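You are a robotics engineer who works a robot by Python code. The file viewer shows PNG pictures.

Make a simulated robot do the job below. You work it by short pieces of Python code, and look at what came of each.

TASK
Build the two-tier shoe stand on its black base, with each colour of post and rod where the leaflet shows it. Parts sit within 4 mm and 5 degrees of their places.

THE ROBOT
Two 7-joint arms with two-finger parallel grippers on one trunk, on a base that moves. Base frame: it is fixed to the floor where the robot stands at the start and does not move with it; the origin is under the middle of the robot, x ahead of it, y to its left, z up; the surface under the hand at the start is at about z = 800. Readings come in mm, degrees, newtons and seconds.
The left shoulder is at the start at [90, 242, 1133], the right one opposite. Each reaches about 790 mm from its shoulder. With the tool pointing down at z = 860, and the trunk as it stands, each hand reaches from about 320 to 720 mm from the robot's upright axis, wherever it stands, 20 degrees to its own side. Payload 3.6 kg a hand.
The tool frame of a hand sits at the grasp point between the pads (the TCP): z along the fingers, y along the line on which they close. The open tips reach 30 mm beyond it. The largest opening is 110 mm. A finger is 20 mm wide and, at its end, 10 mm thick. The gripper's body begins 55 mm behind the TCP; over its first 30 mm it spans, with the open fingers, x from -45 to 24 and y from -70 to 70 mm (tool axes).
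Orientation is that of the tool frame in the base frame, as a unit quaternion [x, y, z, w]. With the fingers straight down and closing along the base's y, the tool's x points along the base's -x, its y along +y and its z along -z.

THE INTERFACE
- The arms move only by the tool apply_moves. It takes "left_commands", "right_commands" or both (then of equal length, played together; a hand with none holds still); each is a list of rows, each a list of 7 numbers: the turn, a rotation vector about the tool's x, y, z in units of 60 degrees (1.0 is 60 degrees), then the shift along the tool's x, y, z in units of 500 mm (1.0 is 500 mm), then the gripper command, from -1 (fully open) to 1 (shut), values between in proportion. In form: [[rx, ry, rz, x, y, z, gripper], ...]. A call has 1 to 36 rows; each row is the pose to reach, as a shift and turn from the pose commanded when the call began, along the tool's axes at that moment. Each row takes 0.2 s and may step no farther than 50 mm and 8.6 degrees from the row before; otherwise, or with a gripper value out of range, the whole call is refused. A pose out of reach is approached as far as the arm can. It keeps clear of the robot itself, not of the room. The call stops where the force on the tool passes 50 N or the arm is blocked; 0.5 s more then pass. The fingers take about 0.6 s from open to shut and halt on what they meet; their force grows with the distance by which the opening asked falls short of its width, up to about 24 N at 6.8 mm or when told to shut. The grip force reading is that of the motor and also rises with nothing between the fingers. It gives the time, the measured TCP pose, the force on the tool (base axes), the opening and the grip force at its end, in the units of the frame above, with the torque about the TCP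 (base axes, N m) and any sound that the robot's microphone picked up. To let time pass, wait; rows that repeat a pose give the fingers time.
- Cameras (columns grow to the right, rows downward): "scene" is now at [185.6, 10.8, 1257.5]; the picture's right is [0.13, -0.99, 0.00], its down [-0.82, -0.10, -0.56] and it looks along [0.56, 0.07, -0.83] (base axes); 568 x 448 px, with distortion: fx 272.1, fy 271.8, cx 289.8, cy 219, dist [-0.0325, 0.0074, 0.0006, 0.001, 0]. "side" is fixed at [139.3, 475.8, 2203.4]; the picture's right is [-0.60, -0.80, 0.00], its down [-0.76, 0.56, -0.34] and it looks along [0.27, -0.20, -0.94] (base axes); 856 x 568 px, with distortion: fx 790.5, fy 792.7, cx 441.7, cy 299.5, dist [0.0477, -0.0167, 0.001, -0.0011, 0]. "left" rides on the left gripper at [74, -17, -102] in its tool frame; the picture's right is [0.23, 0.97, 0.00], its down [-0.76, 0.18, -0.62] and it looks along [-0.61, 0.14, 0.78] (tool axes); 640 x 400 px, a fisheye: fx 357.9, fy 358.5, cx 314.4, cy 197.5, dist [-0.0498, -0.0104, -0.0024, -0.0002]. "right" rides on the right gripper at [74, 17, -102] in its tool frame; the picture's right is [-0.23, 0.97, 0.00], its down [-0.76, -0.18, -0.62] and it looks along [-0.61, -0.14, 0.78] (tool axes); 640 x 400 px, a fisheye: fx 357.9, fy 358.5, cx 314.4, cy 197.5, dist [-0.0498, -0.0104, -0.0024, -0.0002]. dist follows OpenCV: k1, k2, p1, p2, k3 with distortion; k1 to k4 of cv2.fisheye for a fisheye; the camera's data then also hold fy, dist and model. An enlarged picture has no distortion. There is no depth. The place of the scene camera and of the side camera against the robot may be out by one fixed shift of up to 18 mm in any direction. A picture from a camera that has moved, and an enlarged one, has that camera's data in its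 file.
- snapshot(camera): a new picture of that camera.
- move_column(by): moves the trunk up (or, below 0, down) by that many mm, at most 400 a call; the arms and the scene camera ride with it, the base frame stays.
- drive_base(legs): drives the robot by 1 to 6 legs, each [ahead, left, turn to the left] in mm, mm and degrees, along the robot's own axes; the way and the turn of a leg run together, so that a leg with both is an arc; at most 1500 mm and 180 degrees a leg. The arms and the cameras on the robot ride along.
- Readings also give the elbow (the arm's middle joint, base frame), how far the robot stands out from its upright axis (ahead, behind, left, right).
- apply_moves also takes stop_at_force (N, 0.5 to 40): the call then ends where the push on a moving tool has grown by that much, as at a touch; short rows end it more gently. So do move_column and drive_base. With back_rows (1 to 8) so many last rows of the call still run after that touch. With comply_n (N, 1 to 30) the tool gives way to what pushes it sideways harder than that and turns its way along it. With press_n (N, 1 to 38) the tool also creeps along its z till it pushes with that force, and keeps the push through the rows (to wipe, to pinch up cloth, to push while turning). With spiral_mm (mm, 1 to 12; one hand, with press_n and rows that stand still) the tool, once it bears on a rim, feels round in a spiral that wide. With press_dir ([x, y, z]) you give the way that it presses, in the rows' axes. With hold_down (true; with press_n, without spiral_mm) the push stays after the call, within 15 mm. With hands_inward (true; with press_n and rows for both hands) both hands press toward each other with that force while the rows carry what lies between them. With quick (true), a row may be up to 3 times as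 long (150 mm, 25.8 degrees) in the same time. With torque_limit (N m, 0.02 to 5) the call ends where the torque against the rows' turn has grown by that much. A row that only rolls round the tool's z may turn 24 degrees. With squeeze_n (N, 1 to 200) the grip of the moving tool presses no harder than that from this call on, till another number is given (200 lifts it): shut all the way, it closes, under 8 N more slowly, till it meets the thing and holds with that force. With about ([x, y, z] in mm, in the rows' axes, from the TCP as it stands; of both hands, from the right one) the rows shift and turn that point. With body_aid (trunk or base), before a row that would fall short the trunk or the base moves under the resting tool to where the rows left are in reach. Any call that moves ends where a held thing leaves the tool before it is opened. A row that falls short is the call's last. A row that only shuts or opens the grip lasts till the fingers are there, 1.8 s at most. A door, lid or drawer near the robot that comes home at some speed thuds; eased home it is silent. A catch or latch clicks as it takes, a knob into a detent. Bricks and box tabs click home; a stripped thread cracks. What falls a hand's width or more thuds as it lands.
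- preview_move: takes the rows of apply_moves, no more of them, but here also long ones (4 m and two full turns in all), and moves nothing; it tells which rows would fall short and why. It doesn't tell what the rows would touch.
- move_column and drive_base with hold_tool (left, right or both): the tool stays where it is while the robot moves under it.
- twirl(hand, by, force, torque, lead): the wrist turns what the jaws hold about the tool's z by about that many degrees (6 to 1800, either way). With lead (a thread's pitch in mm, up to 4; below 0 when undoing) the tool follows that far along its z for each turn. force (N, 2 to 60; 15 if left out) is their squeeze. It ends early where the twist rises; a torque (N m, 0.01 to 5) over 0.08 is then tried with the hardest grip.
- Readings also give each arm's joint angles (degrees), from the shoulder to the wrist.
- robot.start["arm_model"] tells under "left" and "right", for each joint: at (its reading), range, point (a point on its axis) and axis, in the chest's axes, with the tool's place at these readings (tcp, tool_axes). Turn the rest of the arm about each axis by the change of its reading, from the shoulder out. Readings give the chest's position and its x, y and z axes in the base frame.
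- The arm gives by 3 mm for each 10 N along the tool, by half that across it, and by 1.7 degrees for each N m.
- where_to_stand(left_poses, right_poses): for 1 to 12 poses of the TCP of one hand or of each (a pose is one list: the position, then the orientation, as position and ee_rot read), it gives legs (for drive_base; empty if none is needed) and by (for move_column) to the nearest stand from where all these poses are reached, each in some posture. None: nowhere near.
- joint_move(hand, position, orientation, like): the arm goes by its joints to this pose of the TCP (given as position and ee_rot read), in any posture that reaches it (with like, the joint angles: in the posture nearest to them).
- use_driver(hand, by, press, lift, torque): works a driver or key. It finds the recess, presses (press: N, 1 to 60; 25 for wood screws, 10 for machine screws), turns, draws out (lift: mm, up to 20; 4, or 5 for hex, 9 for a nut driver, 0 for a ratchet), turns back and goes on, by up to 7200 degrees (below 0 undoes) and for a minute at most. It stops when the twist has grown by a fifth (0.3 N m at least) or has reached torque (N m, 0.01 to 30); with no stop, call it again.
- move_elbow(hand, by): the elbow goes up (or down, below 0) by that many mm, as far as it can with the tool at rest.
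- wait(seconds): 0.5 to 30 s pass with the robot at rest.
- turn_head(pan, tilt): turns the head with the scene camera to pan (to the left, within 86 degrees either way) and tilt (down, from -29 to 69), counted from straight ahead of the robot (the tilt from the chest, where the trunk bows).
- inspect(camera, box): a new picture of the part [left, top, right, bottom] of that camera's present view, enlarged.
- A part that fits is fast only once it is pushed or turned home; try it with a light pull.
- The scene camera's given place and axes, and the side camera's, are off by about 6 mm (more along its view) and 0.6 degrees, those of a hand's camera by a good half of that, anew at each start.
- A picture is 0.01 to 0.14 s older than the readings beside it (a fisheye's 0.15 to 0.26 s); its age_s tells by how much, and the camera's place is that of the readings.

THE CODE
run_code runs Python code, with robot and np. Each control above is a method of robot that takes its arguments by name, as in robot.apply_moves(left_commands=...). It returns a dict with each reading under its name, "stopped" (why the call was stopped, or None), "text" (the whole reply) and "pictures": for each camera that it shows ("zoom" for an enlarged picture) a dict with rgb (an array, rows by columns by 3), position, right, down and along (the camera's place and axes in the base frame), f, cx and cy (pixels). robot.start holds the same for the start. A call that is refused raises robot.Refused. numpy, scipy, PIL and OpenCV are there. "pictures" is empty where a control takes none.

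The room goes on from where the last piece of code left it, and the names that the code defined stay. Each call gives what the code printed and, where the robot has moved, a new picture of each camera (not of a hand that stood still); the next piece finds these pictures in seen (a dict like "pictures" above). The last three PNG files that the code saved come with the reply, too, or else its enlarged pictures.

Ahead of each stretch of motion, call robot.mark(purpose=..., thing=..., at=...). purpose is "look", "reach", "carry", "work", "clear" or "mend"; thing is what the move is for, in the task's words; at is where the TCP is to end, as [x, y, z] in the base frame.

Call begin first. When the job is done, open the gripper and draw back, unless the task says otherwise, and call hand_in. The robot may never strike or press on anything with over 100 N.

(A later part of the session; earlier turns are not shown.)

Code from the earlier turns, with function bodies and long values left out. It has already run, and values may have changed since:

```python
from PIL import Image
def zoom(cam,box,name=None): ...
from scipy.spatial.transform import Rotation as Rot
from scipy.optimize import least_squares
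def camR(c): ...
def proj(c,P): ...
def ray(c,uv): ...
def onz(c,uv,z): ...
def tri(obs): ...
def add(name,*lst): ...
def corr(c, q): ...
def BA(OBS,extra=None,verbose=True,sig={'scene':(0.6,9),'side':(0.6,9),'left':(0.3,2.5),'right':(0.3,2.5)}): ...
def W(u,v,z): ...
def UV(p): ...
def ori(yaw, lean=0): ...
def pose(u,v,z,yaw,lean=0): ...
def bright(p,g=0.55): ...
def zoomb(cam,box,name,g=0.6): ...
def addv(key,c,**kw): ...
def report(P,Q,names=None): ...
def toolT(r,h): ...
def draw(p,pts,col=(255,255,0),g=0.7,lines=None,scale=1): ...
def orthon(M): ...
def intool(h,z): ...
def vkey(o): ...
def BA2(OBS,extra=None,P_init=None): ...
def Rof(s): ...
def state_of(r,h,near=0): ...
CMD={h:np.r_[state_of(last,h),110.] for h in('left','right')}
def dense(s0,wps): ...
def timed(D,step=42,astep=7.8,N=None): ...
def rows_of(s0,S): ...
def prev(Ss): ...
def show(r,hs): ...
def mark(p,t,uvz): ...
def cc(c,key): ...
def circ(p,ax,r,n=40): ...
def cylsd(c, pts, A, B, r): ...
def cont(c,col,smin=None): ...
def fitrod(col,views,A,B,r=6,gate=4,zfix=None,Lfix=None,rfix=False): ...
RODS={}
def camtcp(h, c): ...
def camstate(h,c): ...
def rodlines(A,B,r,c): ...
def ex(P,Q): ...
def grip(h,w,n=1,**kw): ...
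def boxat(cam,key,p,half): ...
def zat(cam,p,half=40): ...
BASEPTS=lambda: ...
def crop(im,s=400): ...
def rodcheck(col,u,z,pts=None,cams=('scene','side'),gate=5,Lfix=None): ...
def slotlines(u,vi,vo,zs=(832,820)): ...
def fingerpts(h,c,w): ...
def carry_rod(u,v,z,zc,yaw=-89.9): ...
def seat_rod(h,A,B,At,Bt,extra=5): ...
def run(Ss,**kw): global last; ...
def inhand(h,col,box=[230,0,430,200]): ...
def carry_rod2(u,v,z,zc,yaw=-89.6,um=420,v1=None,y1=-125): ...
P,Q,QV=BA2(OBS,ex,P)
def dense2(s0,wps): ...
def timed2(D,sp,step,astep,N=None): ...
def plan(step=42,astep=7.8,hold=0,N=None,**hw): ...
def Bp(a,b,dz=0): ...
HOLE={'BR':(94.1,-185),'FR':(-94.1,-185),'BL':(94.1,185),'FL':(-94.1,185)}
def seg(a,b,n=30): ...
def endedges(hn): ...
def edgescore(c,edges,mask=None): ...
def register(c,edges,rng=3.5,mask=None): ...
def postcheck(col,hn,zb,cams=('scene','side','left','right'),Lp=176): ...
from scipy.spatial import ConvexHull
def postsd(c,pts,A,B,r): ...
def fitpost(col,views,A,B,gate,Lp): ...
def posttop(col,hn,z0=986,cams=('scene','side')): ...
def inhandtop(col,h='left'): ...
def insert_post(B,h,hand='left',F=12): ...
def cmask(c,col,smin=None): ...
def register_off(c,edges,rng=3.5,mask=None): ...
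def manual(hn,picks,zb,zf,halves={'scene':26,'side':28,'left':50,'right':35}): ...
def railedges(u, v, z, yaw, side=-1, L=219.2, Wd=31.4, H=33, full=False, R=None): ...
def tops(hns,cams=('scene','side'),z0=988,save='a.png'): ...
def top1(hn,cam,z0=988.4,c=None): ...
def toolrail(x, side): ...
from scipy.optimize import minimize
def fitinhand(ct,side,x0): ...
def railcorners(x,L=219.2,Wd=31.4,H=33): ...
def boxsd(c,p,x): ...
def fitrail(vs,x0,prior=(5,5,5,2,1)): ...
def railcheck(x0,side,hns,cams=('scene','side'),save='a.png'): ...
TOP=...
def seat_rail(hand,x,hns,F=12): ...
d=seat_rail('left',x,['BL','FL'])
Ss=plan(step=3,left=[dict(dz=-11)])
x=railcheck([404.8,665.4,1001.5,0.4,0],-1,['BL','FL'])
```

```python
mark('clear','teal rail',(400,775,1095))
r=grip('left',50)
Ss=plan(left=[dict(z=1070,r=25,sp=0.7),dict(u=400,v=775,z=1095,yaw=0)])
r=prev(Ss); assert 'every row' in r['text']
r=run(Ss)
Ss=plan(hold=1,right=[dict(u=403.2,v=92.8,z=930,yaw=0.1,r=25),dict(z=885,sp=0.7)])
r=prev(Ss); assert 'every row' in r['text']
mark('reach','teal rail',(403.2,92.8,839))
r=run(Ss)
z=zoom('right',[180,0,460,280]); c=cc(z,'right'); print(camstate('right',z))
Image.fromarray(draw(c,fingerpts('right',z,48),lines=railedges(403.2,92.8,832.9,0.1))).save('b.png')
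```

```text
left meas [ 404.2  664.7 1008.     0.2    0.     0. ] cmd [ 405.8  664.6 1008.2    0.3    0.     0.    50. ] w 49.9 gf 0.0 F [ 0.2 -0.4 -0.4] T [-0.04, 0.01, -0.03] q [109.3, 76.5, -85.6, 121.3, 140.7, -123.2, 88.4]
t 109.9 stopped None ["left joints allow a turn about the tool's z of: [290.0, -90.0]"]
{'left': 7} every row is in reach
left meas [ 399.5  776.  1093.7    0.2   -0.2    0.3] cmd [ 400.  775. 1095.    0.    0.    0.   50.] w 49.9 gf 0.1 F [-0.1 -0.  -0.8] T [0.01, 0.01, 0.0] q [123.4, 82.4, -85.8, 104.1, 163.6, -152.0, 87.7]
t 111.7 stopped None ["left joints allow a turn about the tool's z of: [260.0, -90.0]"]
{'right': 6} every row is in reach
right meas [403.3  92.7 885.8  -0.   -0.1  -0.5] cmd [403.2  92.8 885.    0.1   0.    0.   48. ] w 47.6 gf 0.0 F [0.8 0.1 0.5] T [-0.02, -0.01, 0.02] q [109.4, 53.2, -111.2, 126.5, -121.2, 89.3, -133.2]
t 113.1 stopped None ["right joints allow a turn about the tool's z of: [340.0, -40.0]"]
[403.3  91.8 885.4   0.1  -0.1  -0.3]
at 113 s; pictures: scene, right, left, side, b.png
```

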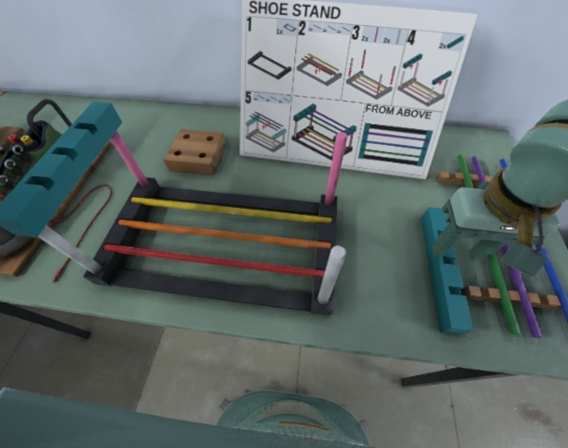

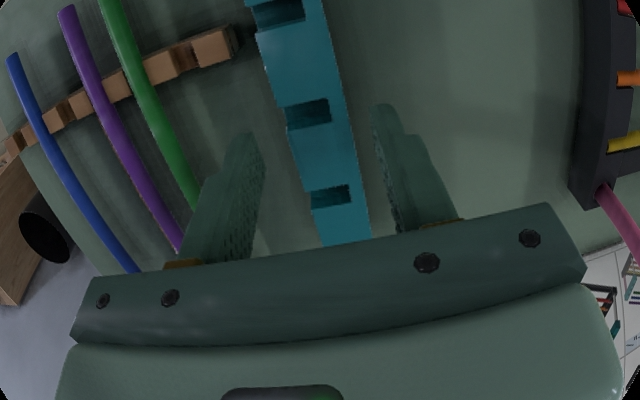

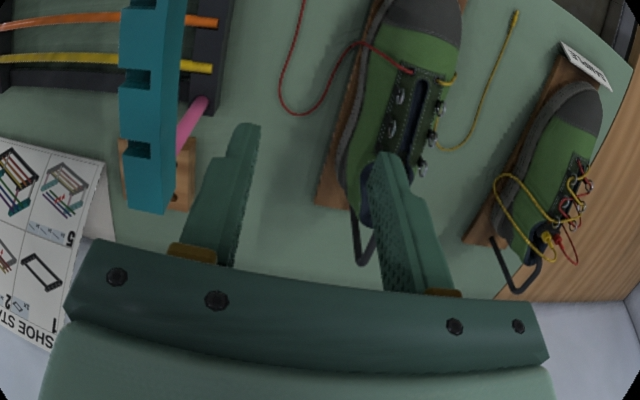

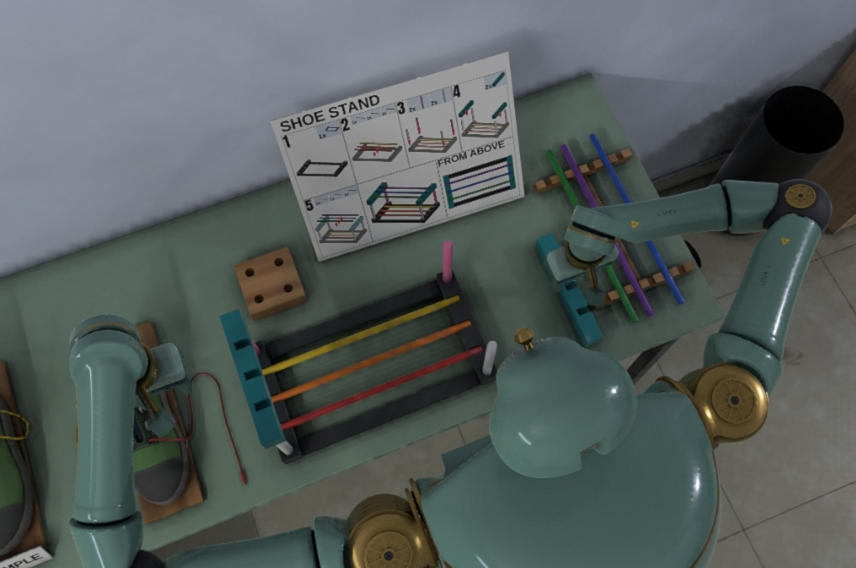

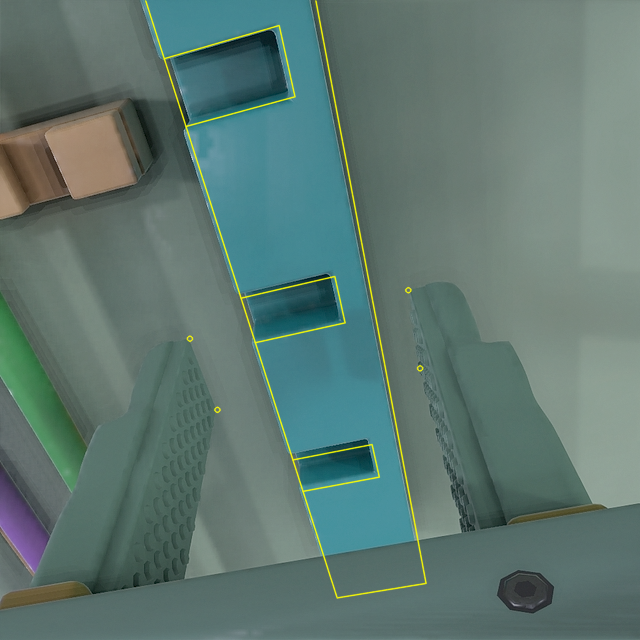

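```python
Ss=plan(step=10,right=[dict(v=92.6,z=870,r=8),dict(z=838)])
r=run(Ss,stop_at_force=5); assert not r['stopped']
r=grip('right',0); assert 29<r['right_grip_width']<34
Ss=plan(hold=1,right=[dict(z=885,r=20,sp=0.7),dict(u=405,v=135,z=1062,yaw=-110,r=40),dict(u=406.6,v=290,z=1060,yaw=-177,r=15),dict(u=406.6,v=296.3,z=1038,yaw=-179.7,sp=0.5)])
for s in Ss['right']:
    p=W(*s[:3]);R=Rof(s); cs=np.array([UV(p+R.apply([a*110,b*16,40])) for a in(-1,1) for b in(-1,1)]); print(s[:4],'vmax %.0f zb %.0f'%(cs[:,1].max(),cs[0,2]))
r=prev(Ss)
```

```text
right meas [402.8  92.2 838.5   0.1  -0.2  -0.5] cmd [403.2  92.6 838.    0.1   0.    0.   48. ] w 47.6 gf 0.0 F [ 0.2  0.6 -0.7] T [0.03, -0.0, 0.02] q [103.1, 52.0, -113.4, 124.1, -126.1, 84.0, -130.4]
t 115.6 stopped None ["right joints allow a turn about the tool's z of: [330.0, -50.0]"]
right meas [402.6  92.2 838.2   0.2  -0.2  -0.3] cmd [403.2  92.6 838.    0.1   0.    0.    0. ] w 31.4 gf 23.5 F [-0.3  0.3  0.6] T [-0.09, -0.01, 0.01] q [103.1, 51.8, -113.4, 124.0, -126.2, 84.1, -130.3]
t 116.8 stopped None ["right joints allow a turn about the tool's z of: [330.0, -50.0]"]
[403.2  92.6 848.9   0.1] vmax 109 zb 809
[403.2  92.7 872.1  -0.1] vmax 109 zb 832
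[403.3  95.1 895.5  -6.4] vmax 123 zb 855
[403.4  98.1 907.9 -14.1] vmax 140 zb 868
[403.6 101.  920.2 -21.8] vmax 157 zb 880
[403.7 104.  932.6 -29.5] vmax 172 zb 893
[403.8 107.  945.  -37.2] vmax 186 zb 905
[403.9 109.9 957.4 -44.9] vmax 199 zb 917
[404.1 112.9 969.8 -52.6] vmax 210 zb 930
[404.2 115.9 982.2 -60.3] vmax 219 zb 942
[404.3 118.8 994.5 -68. ] vmax 227 zb 955
[ 404.4  121.8 1006.9  -75.7] vmax 232 zb 967
[ 404.6  124.8 1019.3  -83.4] vmax 236 zb 979
[ 404.7  127.7 1031.7  -91.1] vmax 238 zb 992
[ 404.8  130.9 1043.9  -98.8] vmax 242 zb 1004
[ 405.   137.2 1053.4 -106.5] vmax 247 zb 1013
[ 405.1  147.8 1059.3 -114.2] vmax 255 zb 1019
[ 405.3  162.7 1061.6 -121.9] vmax 265 zb 1022
[ 405.5  180.4 1061.4 -129.6] vmax 275 zb 1021
[ 405.7  198.3 1061.2 -137.3] vmax 285 zb 1021
[ 405.8  216.1 1061.  -145. ] vmax 292 zb 1021
[ 406.   233.9 1060.7 -152.7] vmax 298 zb 1021
[ 406.2  251.7 1060.5 -160.4] vmax 304 zb 1020
[ 406.4  269.5 1060.3 -168.2] vmax 308 zb 1020
[ 406.6  286.5 1058.2 -175.5] vmax 311 zb 1018
[ 406.6  294.4 1044.5 -178.9] vmax 313 zb 1004
[ 406.6  296.3 1038.  -179.7] vmax 313 zb 998
[ 406.6  296.3 1038.  -179.7] vmax 313 zb 998
{'right': 28} every row is in reach
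at 117 s; pictures: scene, right, side
```

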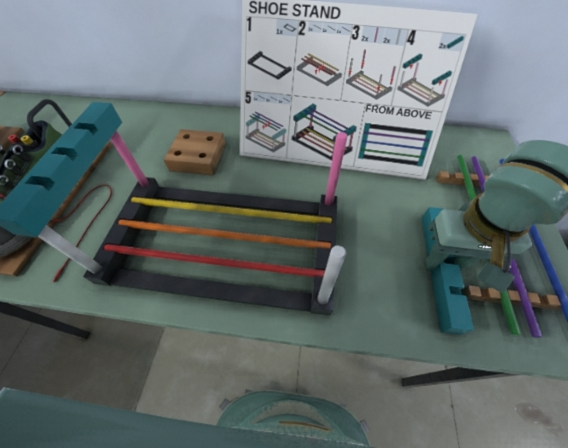

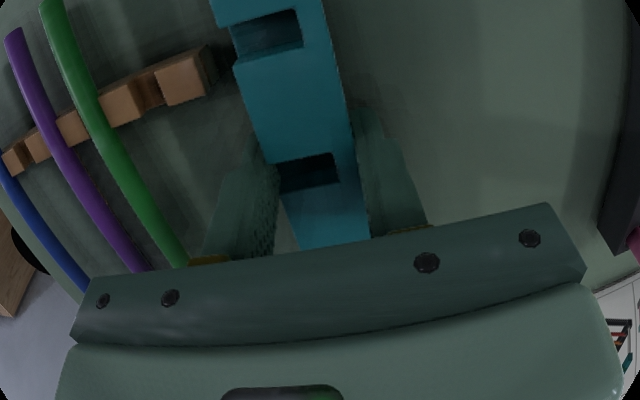

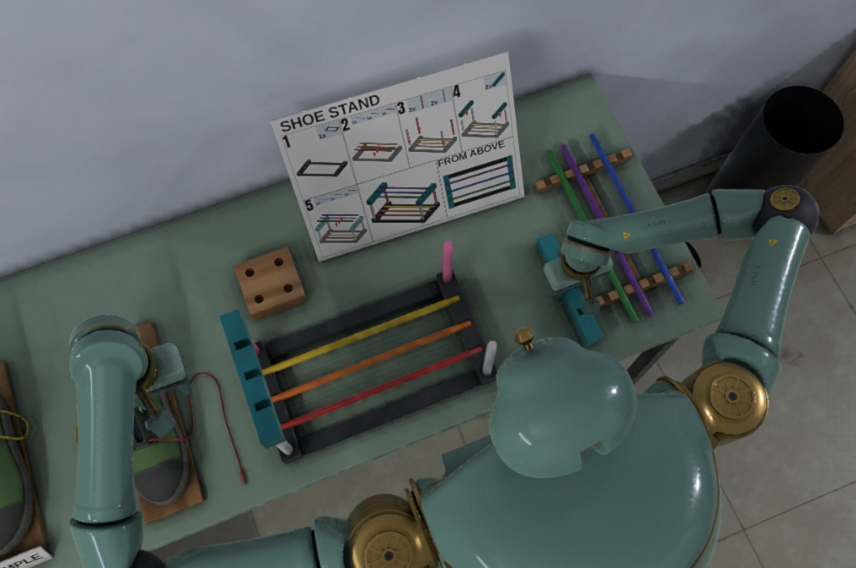

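```python
mark('carry','teal rail',(406.6,296.3,1008))
r=run(Ss)
z=zoom('right',[180,0,420,280]); print(camstate('right',z))
ct=corr(intool('right',z),Q['right'])
xr,E=fitinhand(ct,-1,np.array([0,0,8,0,0.])); print('rail in hand',np.round(xr,2).tolist())
Image.fromarray(draw(ct,[],lines=E)).save('b.png')
x=railcheck([406.6,296.3,1029,0.3,0],1,['BR','FR'])
```

```text
right meas [ 406.9  293.7 1040.7 -179.6   -0.1    0.2] cmd [ 406.6  296.3 1038.  -179.7    0.     0.     0. ] w 31.4 gf 23.9 F [ 0.1 -1.1 -0.8] T [-0.02, -0.01, 0.03] q [110.5, 16.0, -81.3, 106.7, -119.6, 121.1, 50.3]
t 122.7 stopped None ["right joints allow a turn about the tool's z of: [150.0, -230.0]"]
[ 406.   293.3 1041.3 -179.5   -0.3    0.2]
rail in hand [-0.09, -0.27, 5.85, -0.11, 0.0]
rail [409.82, 294.54, 1031.78, 0.8, -0.87] res [0.39, 0.4, 0.29, 0.23]
at 123 s; pictures: scene, right, side, b.png, a.png
```

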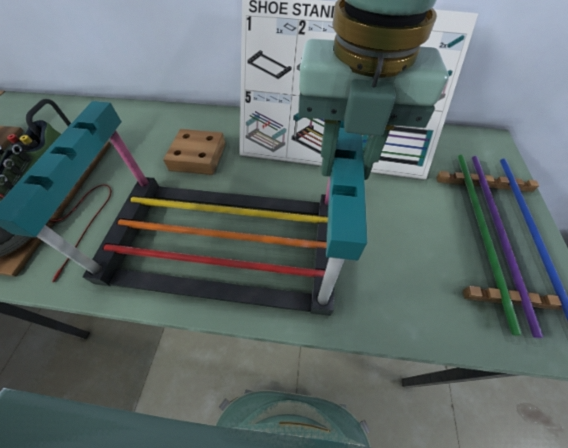

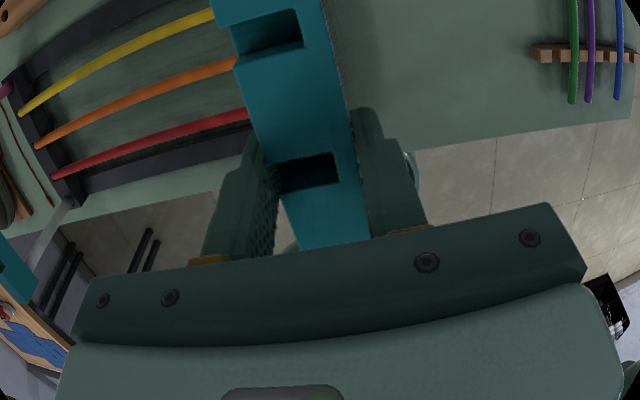

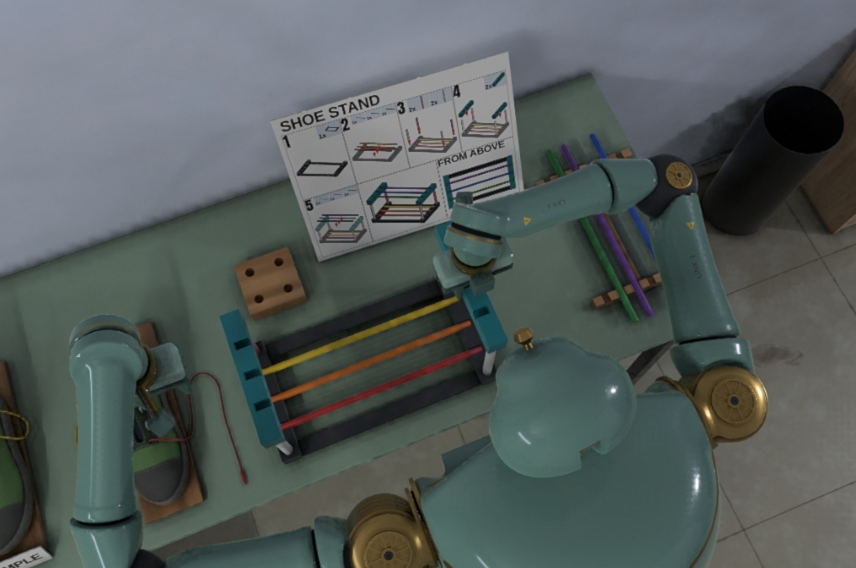

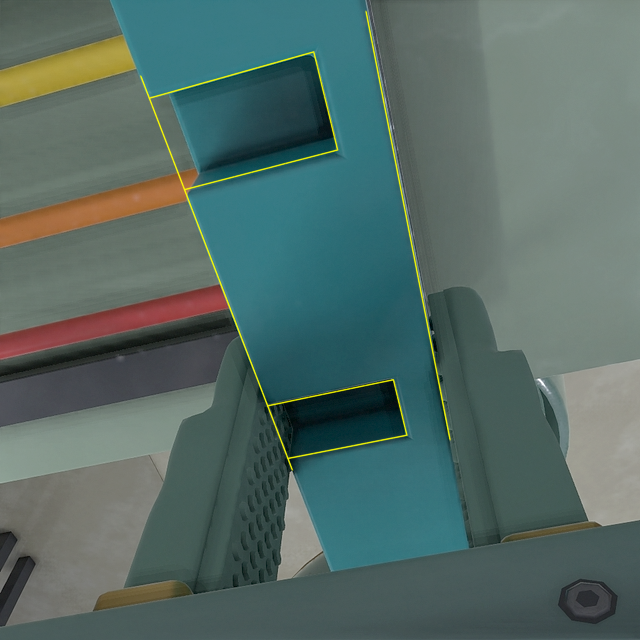

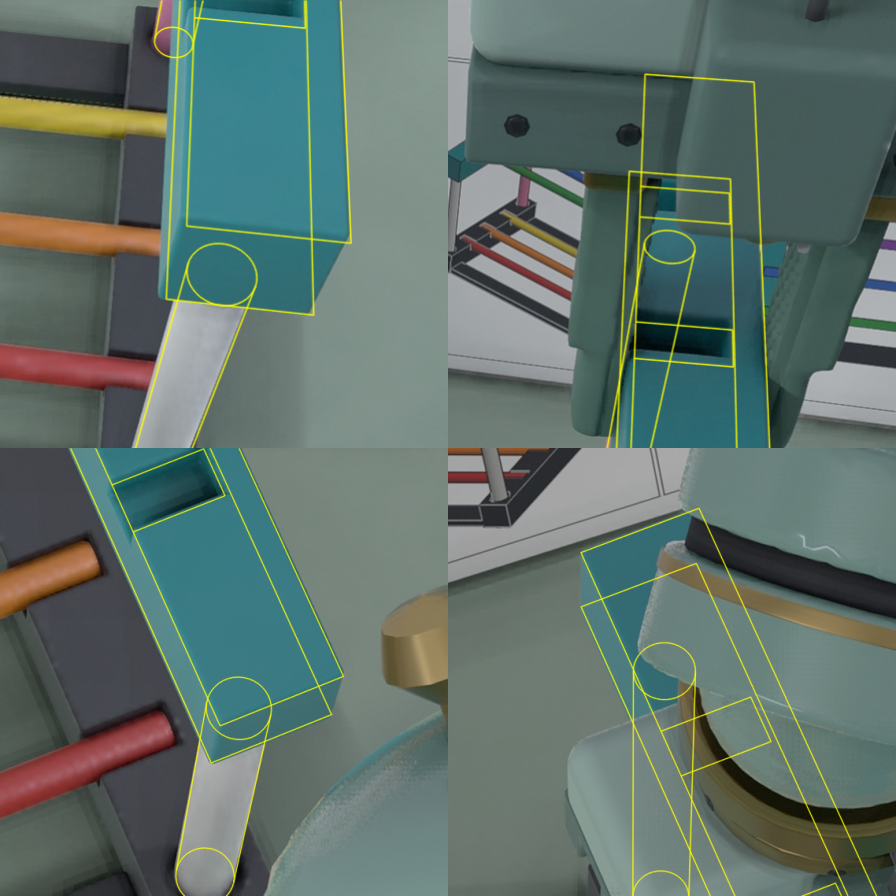

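```python
def postshift(cam,hn,zc=900,half=None):
    col='pink' if hn[0]=='B' else 'white'; h=UV(Bp(*HOLE[hn])); c=zat(cam,(h[0],h[1],zc),half or {'scene':40,'side':22}[cam]); p=cont(c,col); x=np.zeros(2)
    for gate in(3,1.5,1):
        f=lambda x,p:postsd(c,p,W(*TOP[hn])+W(x[0],x[1],0),W(h[0]+x[0],h[1]+x[1],830),7.85)
        pp=p[np.abs(f(x,p))<gate]; x=least_squares(lambda x:np.r_[f(x,pp)/0.3,x/0.5],x,loss='soft_l1').x
    return x
shs={cam:postshift(cam,'FR') for cam in('scene','side')}; print(shs)
vs=[]
for cam in('scene','side'):
    for du in(-88,88):
        c=zat(cam,(406.6+du,296,1000),{'scene':48,'side':34}[cam]); c['position']=c['position']-W(shs[cam][0],shs[cam][1],0); vs.append(c)
x=fitrail(vs,[408,295,1031.5,0.5,-0.2],prior=(5,5,5,0.3,0.05))
x2=fitrail(vs[2:],[408,295,1032,0.5,-0.2],prior=(5,5,0.05,0.3,0.05))
x3=fitrail(vs[:1],[408,295,1032,0.5,-0.2],prior=(5,5,0.05,0.05,0.05))
ims=[crop(draw(c,[],lines=railedges(*x[:4],1,full=True,R=Rot.from_euler('zy',x[3:5],degrees=True))+sum([rodlines(TOP[hn],UV(Bp(*HOLE[hn])),7.85,c) for hn in('FR','BR')],[])),448) for c in vs]
Image.fromarray(np.vstack([np.hstack(ims[i:i+2]) for i in range(0,4,2)])).save('a.png')
```

```text
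{'scene': array([1.9, 0.3]), 'side': array([ 1.9, -1. ])}
rail [407.02, 295.58, 1034.34, 0.82, -0.71] res [0.41, 0.62, 0.21, 0.27]
rail [407.88, 295.42, 1032.05, 0.88, -0.71] res [0.19, 0.24]
rail [407.35, 294.81, 1032.03, 0.42, 0.71] res [0.27]
at 123 s; pictures: a.png
```

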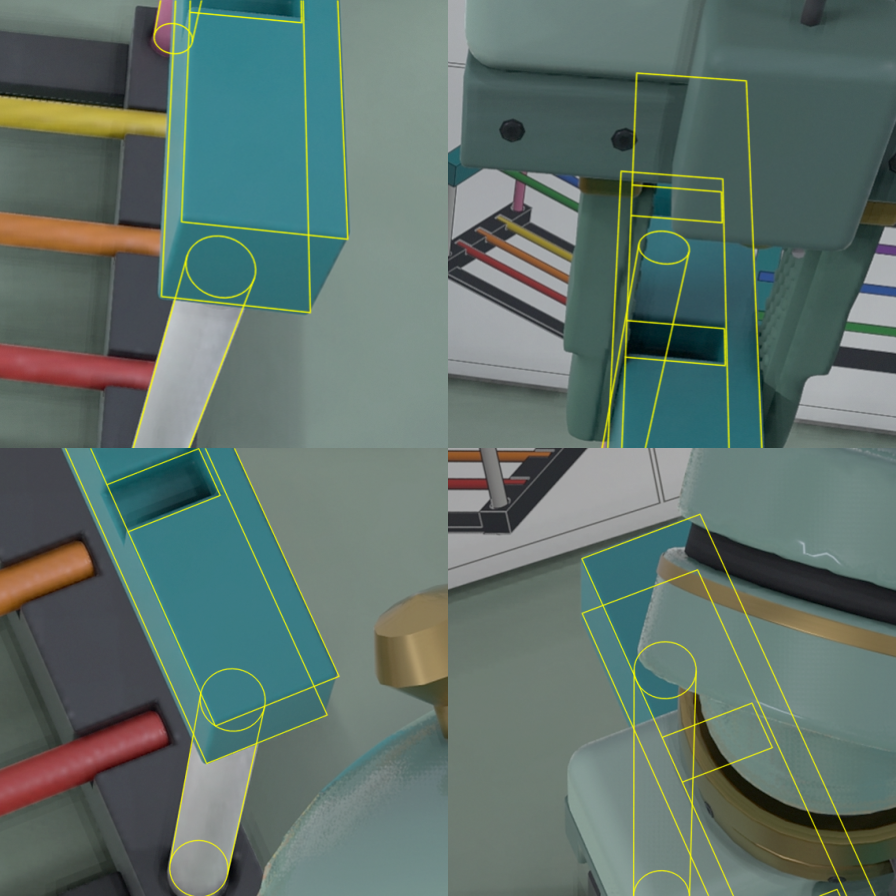

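```python
x=np.array([408.4,294.8,1032.5,0.65,0])
d=seat_rail('right',x,['BR','FR'],F=14)
x=railcheck([406.6,296.3,1021.4-d,0.3,0],1,['BR','FR'])
```

```text
corr [-1.8  1.5] -0.3447509993046298 gap 11.100000000000023
right meas [ 404.6  297.8 1007.5 -180.    -0.1    0.2] cmd [ 404.9  297.8 1007.5 -180.     0.     0.     0. ] w 31.4 gf 23.8 F [-0.8 -0.2  0.1] T [-0.01, 0.02, -0.01] q [106.9, 15.9, -83.2, 108.5, -122.1, 118.1, 53.5]
t 125.5 stopped stopped in row 11 (right hand): the force on the tool changed by as much as was asked; the commanded pose now lies on the row's line, as far along as the tool got ["right joints allow a turn about the tool's z of: [140.0, -230.0]", "stopped in row 11 (right hand): the force on the tool changed by as much as was asked; the commanded pose now lies on the row's line, as far along as the tool got"]
depth 19.43927245424493
rail [408.08, 296.74, 998.11, 0.44, -1.0] res [0.67, 0.5, 0.31, 0.2]
at 125 s; pictures: scene, right, side, a.png
```

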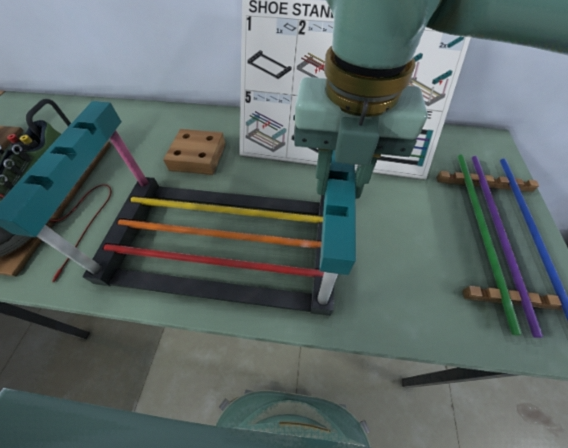

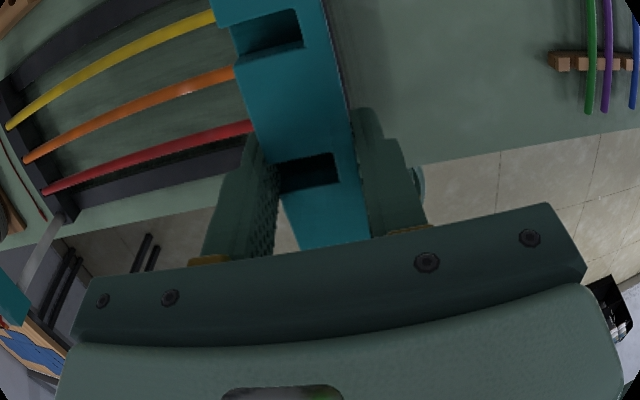

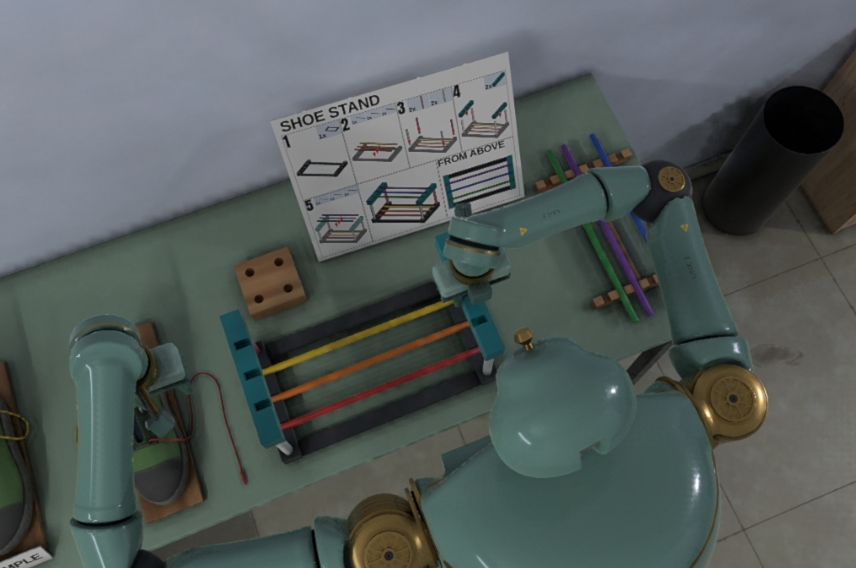

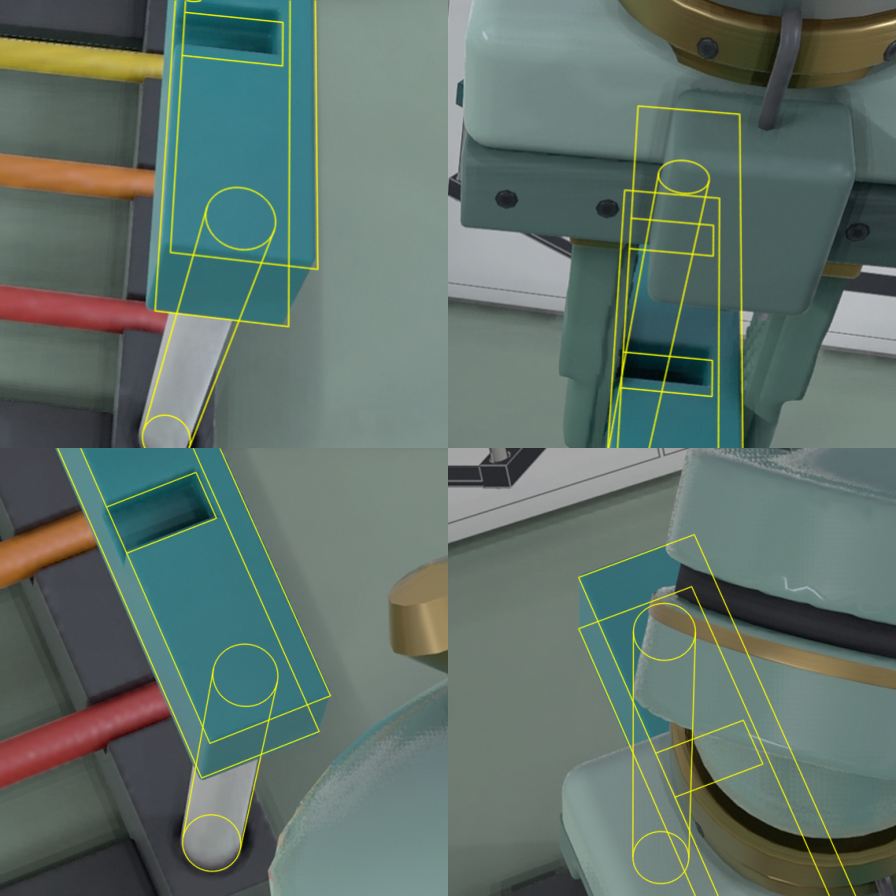

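```python
mark('clear','teal rail',(405,297,1065))
r=grip('right',50)
Ss=plan(hold=1,right=[dict(z=1066,r=25,sp=0.7),dict(u=440,v=170,z=1055,w=30,r=60),dict(u=488,v=10,z=925,w=20,r=30),dict(u=490.5,v=4.3,z=875,yaw=-180,sp=0.7)])
print(Ss['right'][:,:3])
r=prev(Ss); assert 'every row' in r['text']
mark('reach','green rod',(490.5,4.3,841))
r=run(Ss)
def rodover():
    z=zoom('right',[200,0,440,240]); c=cc(z,'right'); s=camstate('right',z); print('cam tcp',s)
    Image.fromarray(draw(c,fingerpts('right',z,20),lines=sum([rodlines(*RODS[k][:2],5.75,c) for k in ('green','purple','blue')],[]))).save('b.png')
    return z,c,s
def rodlat(col,z,dz):
    # sideways place of the rod in the tool frame, its axis being dz below the TCP
    c=corr(intool('right',z),Q['right']); p=cont(c,col); p=p[p[:,1]<330]
    f=lambda x,p:cylsd(c,p,np.array([-30,x[0]-30*x[2],x[1]]),np.array([90,x[0]+90*x[2],x[1]]),5.7)
    x=np.array([0,dz,0.]); p=p[np.abs(f(x,p))<5]
    s=least_squares(lambda x:np.r_[f(x,p)/0.3,(x[1]-dz)/0.1],x,loss='soft_l1'); print(col,'tool y, z, slope deg',np.round(s.x*[1,1,57.3],2).tolist()); return s.x
z,c,s=rodover(); y=rodlat('green',z,875-818.5)
```

```text
right meas [ 404.3  296.6 1008.2 -180.    -0.1    0.2] cmd [ 404.9  297.8 1007.5 -180.     0.     0.    50. ] w 50.2 gf 0.0 F [ 0.4 -0.3 -0.5] T [0.0, 0.0, 0.01] q [106.8, 15.9, -83.3, 108.4, -122.1, 118.1, 53.4]
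t 126.0 stopped None ["right joints allow a turn about the tool's z of: [140.0, -230.0]"]
[[ 404.9  297.8 1017.7]
 [ 404.9  297.8 1039.3]
 [ 408.7  283.8 1063.4]
 [ 418.9  246.8 1061.6]
 [ 429.2  209.4 1057.5]
 [ 439.3  173.4 1047.1]
 [ 449.   140.1 1029.5]
 [ 458.   110.1 1006.4]
 [ 466.8   80.7  982.5]
 [ 475.6   51.3  958.5]
 [ 484.2   22.9  934.1]
 [ 488.8    8.2  906.2]
 [ 490.1    5.3  883.8]
 [ 490.5    4.3  875. ]
 [ 490.5    4.3  875. ]]
{'right': 15} every row is in reach
right meas [ 490.2    3.8  873.4 -179.8    0.     0. ] cmd [ 490.5    4.3  875.  -180.     0.     0.    20. ] w 20.7 gf 0.0 F [-0.1 -0.4 -1.1] T [-0.0, 0.01, -0.02] q [95.1, 58.3, -94.2, 104.3, -125.4, 98.0, 16.6]
t 129.4 stopped None ["right joints allow a turn about the tool's z of: [180.0, -190.0]"]
cam tcp [ 490.     4.   873.5 -179.8   -0.1    0.1]
green tool y, z, slope deg [-2.11, 83.76, -0.91]
at 129 s; pictures: scene, right, side, b.png
```

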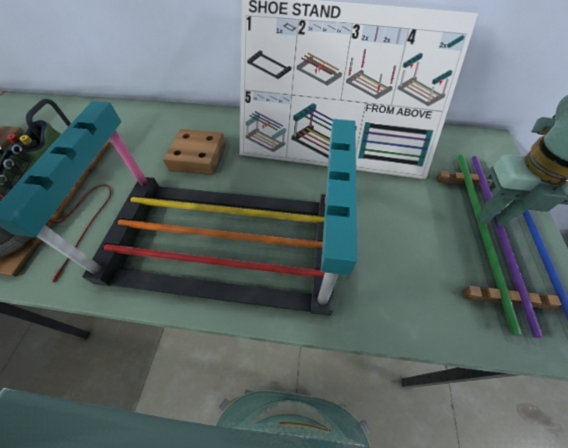

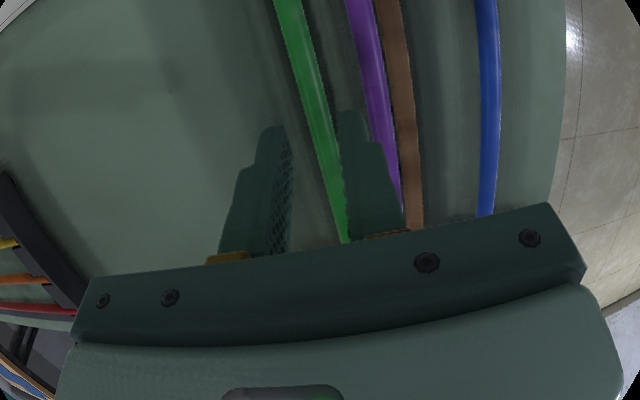

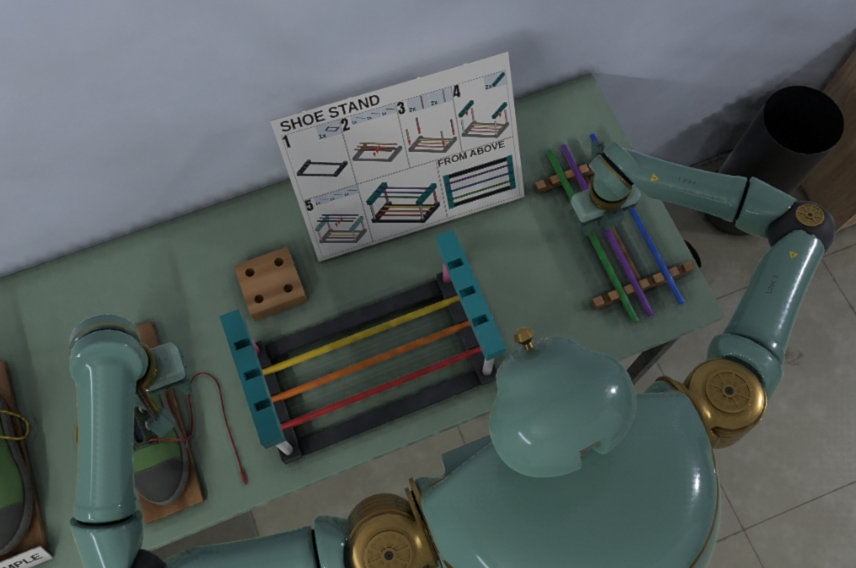

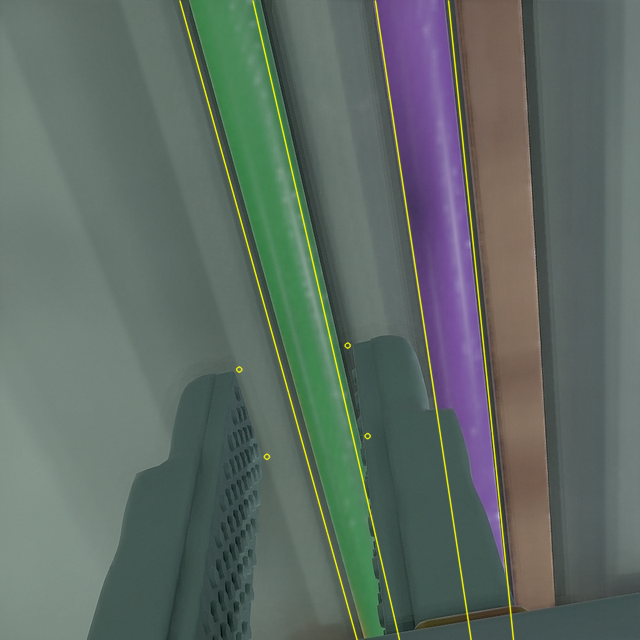

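```python
_cm4=cmask
def cmask(c,col,smin=None):
    return _cm4(c,col,smin or {'green':92,'purple':85,'blue':110}.get(col))
y=rodlat('green',z,874-818.5)
CMD['right'][2]=873.7
Ss=plan(step=8,right=[dict(dv=-1.3,z=862,r=8),dict(z=841)])
r=run(Ss,stop_at_force=4); assert not r['stopped']
r=grip('right',0); assert 9<r['right_grip_width']<13
xL=railcheck([404.7,665.6,1001.8,0.4,0],-1,['BL','FL'],save='a.png')
xR=railcheck([406.8,296.5,1001.8,0.3,0],1,['BR','FR'],save='b.png')
```

```text
green tool y, z, slope deg [1.1, 55.39, 0.02]
right meas [ 489.8    2.7  840.6 -179.8    0.1    0. ] cmd [ 490.5    3.   841.  -180.     0.     0.    20. ] w 20.7 gf 0.1 F [-0.2  0.6 -0.1] T [-0.03, 0.0, -0.01] q [91.0, 57.5, -94.6, 102.6, -126.5, 93.5, 18.1]
t 131.3 stopped None ["right joints allow a turn about the tool's z of: [180.0, -200.0]"]
right meas [ 489.3    2.9  840.9 -179.8    0.1    0.1] cmd [ 490.5    3.   841.  -180.     0.     0.     0. ] w 10.8 gf 23.7 F [0.4 0.6 0.4] T [-0.01, 0.03, 0.01] q [91.0, 57.6, -94.5, 102.7, -126.5, 93.6, 18.1]
t 131.8 stopped None ["right joints allow a turn about the tool's z of: [180.0, -200.0]"]
rail [403.21, 665.45, 1003.53, 0.39, -0.33] res [0.14, 0.75, 0.06, 0.13]
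rail [407.45, 295.2, 999.11, 0.5, -1.69] res [0.73, 0.82, 0.27, 0.1]
at 132 s; pictures: scene, right, side, a.png, b.png
```

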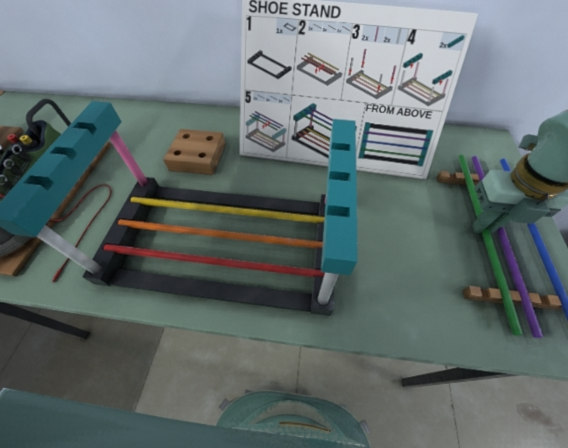

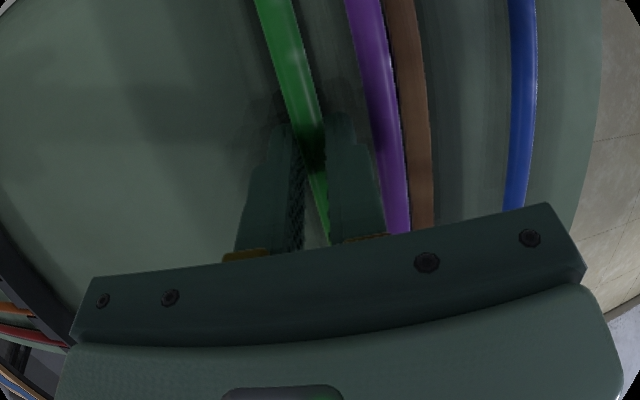

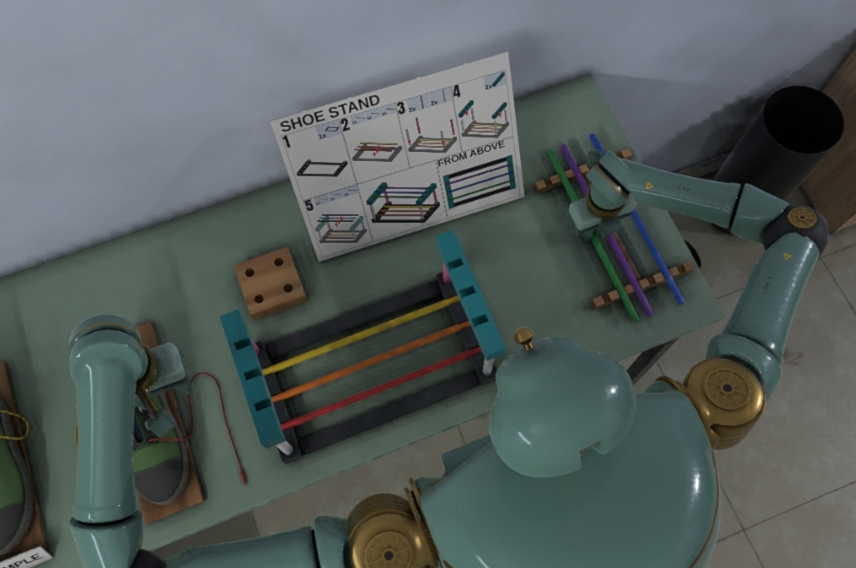

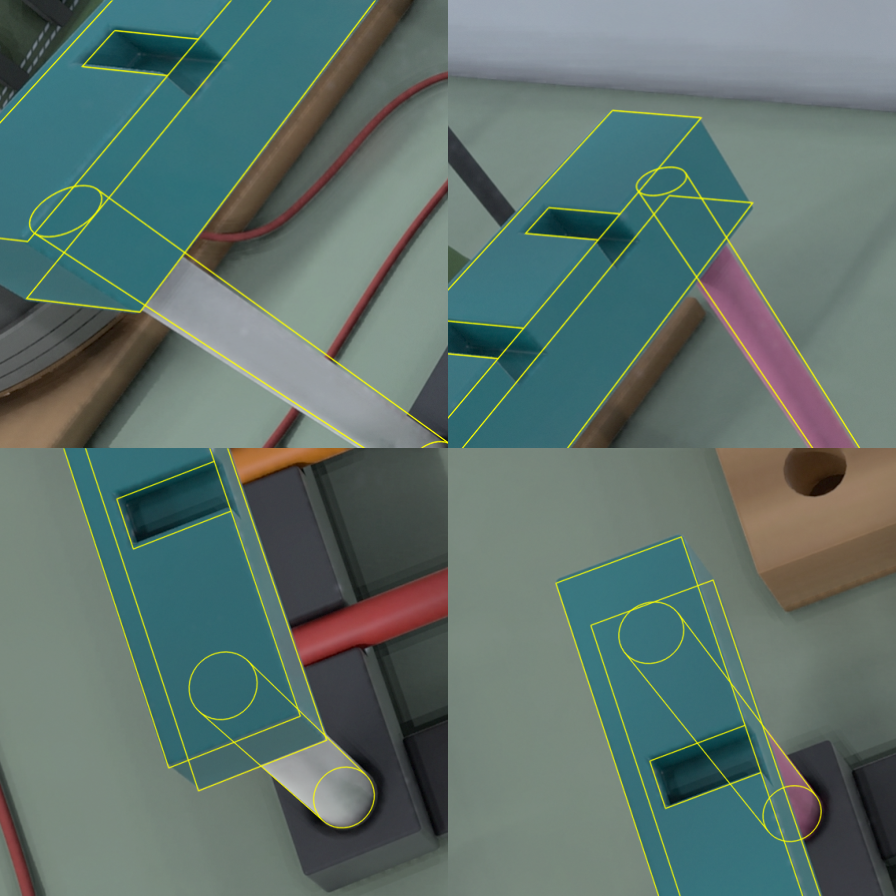

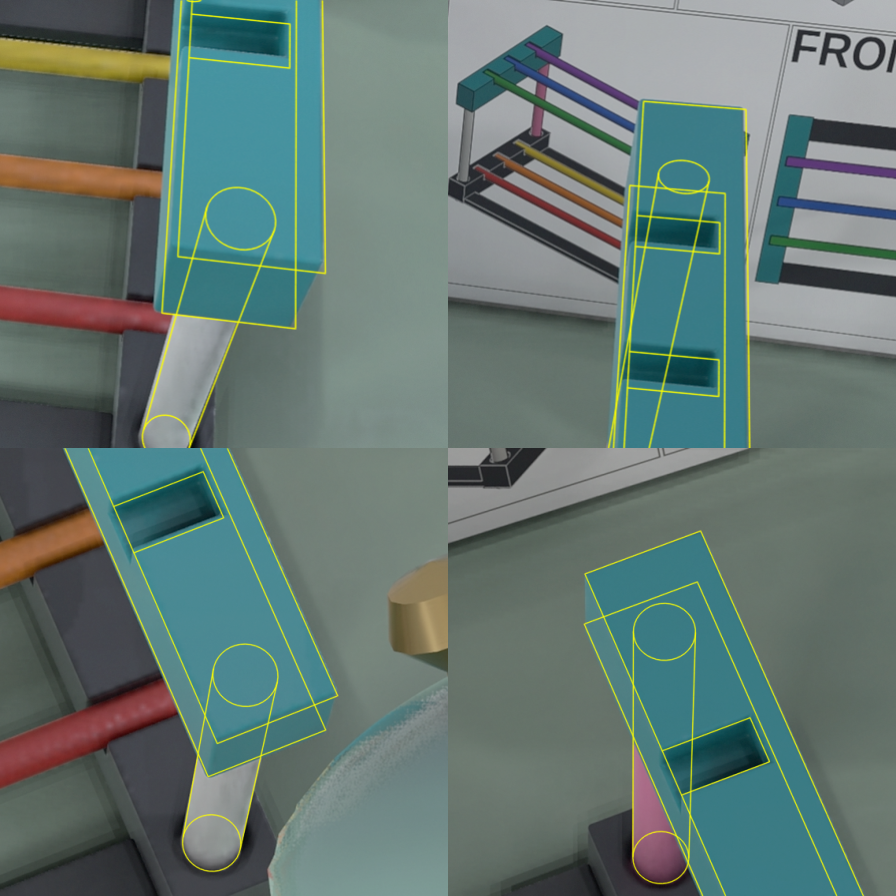

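```python
ZT=1001.8
def railtop(c,x0,side,mask=None,rng=3,slots=(0,1,2),fityaw=True):
    def E(x):
        e=railedges(x[0],x[1],ZT,x[2],side); out=[]
        keep=e[:4]+sum([e[4+3*i:7+3*i] for i in slots],[])
        return keep
    H,Wd=c['rgb'].shape[:2]
    idx=[(lambda q:(q[:,0]>25)&(q[:,1]>25)&(q[:,0]<Wd-25)&(q[:,1]<H-25))(proj(c,e)) for e in E(x0)]
    sel=lambda x:[e[i] for e,i in zip(E(x),idx) if i.sum()>3]
    f=edgescore(c,sel(x0),mask); e0=sel(x0)
    best=max((f([e+W(du,dv,0) for e in e0]),du,dv) for du in np.arange(-rng,rng+.01,.5) for dv in np.arange(-rng,rng+.01,.5))
    x=np.array([x0[0]+best[1],x0[1]+best[2],x0[2]])
    if fityaw: x=minimize(lambda x:-f(sel(x)),x,method='Nelder-Mead',options=dict(initial_simplex=np.r_[[x],x+np.diag([.3,.3,.15])],xatol=.02,fatol=.01)).x
    else: x[:2]=minimize(lambda y:-f(sel(np.r_[y,x0[2]])),x[:2],method='Nelder-Mead',options=dict(initial_simplex=np.r_[[x[:2]],x[:2]+np.diag([.3,.3])],xatol=.02,fatol=.01)).x
    return x,sel(x)
RL={};ims=[]
for cam,half in(('side',78),('scene',85)):
    for nm,x0,side in(('L',[404,665.6,0.35],-1),('R',[406.8,295.8,0.35],1)):
        c=zat(cam,(x0[0]-(15 if cam=='scene' else 0),x0[1],ZT),half); x,E=railtop(c,np.array(x0),side); RL[cam,nm]=x; print(cam,nm,np.round(x,2).tolist())
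        ims.append(crop(draw(c,[],lines=E),560))
Image.fromarray(np.vstack([np.hstack(ims[:2]),np.hstack(ims[2:])])).save('a.png')
```

```text
side L [404.93, 665.64, 0.34]
side R [407.36, 295.58, 0.3]
scene L [405.46, 669.94, 0.19]
scene R [408.01, 296.66, 0.25]
at 132 s; pictures: a.png
```

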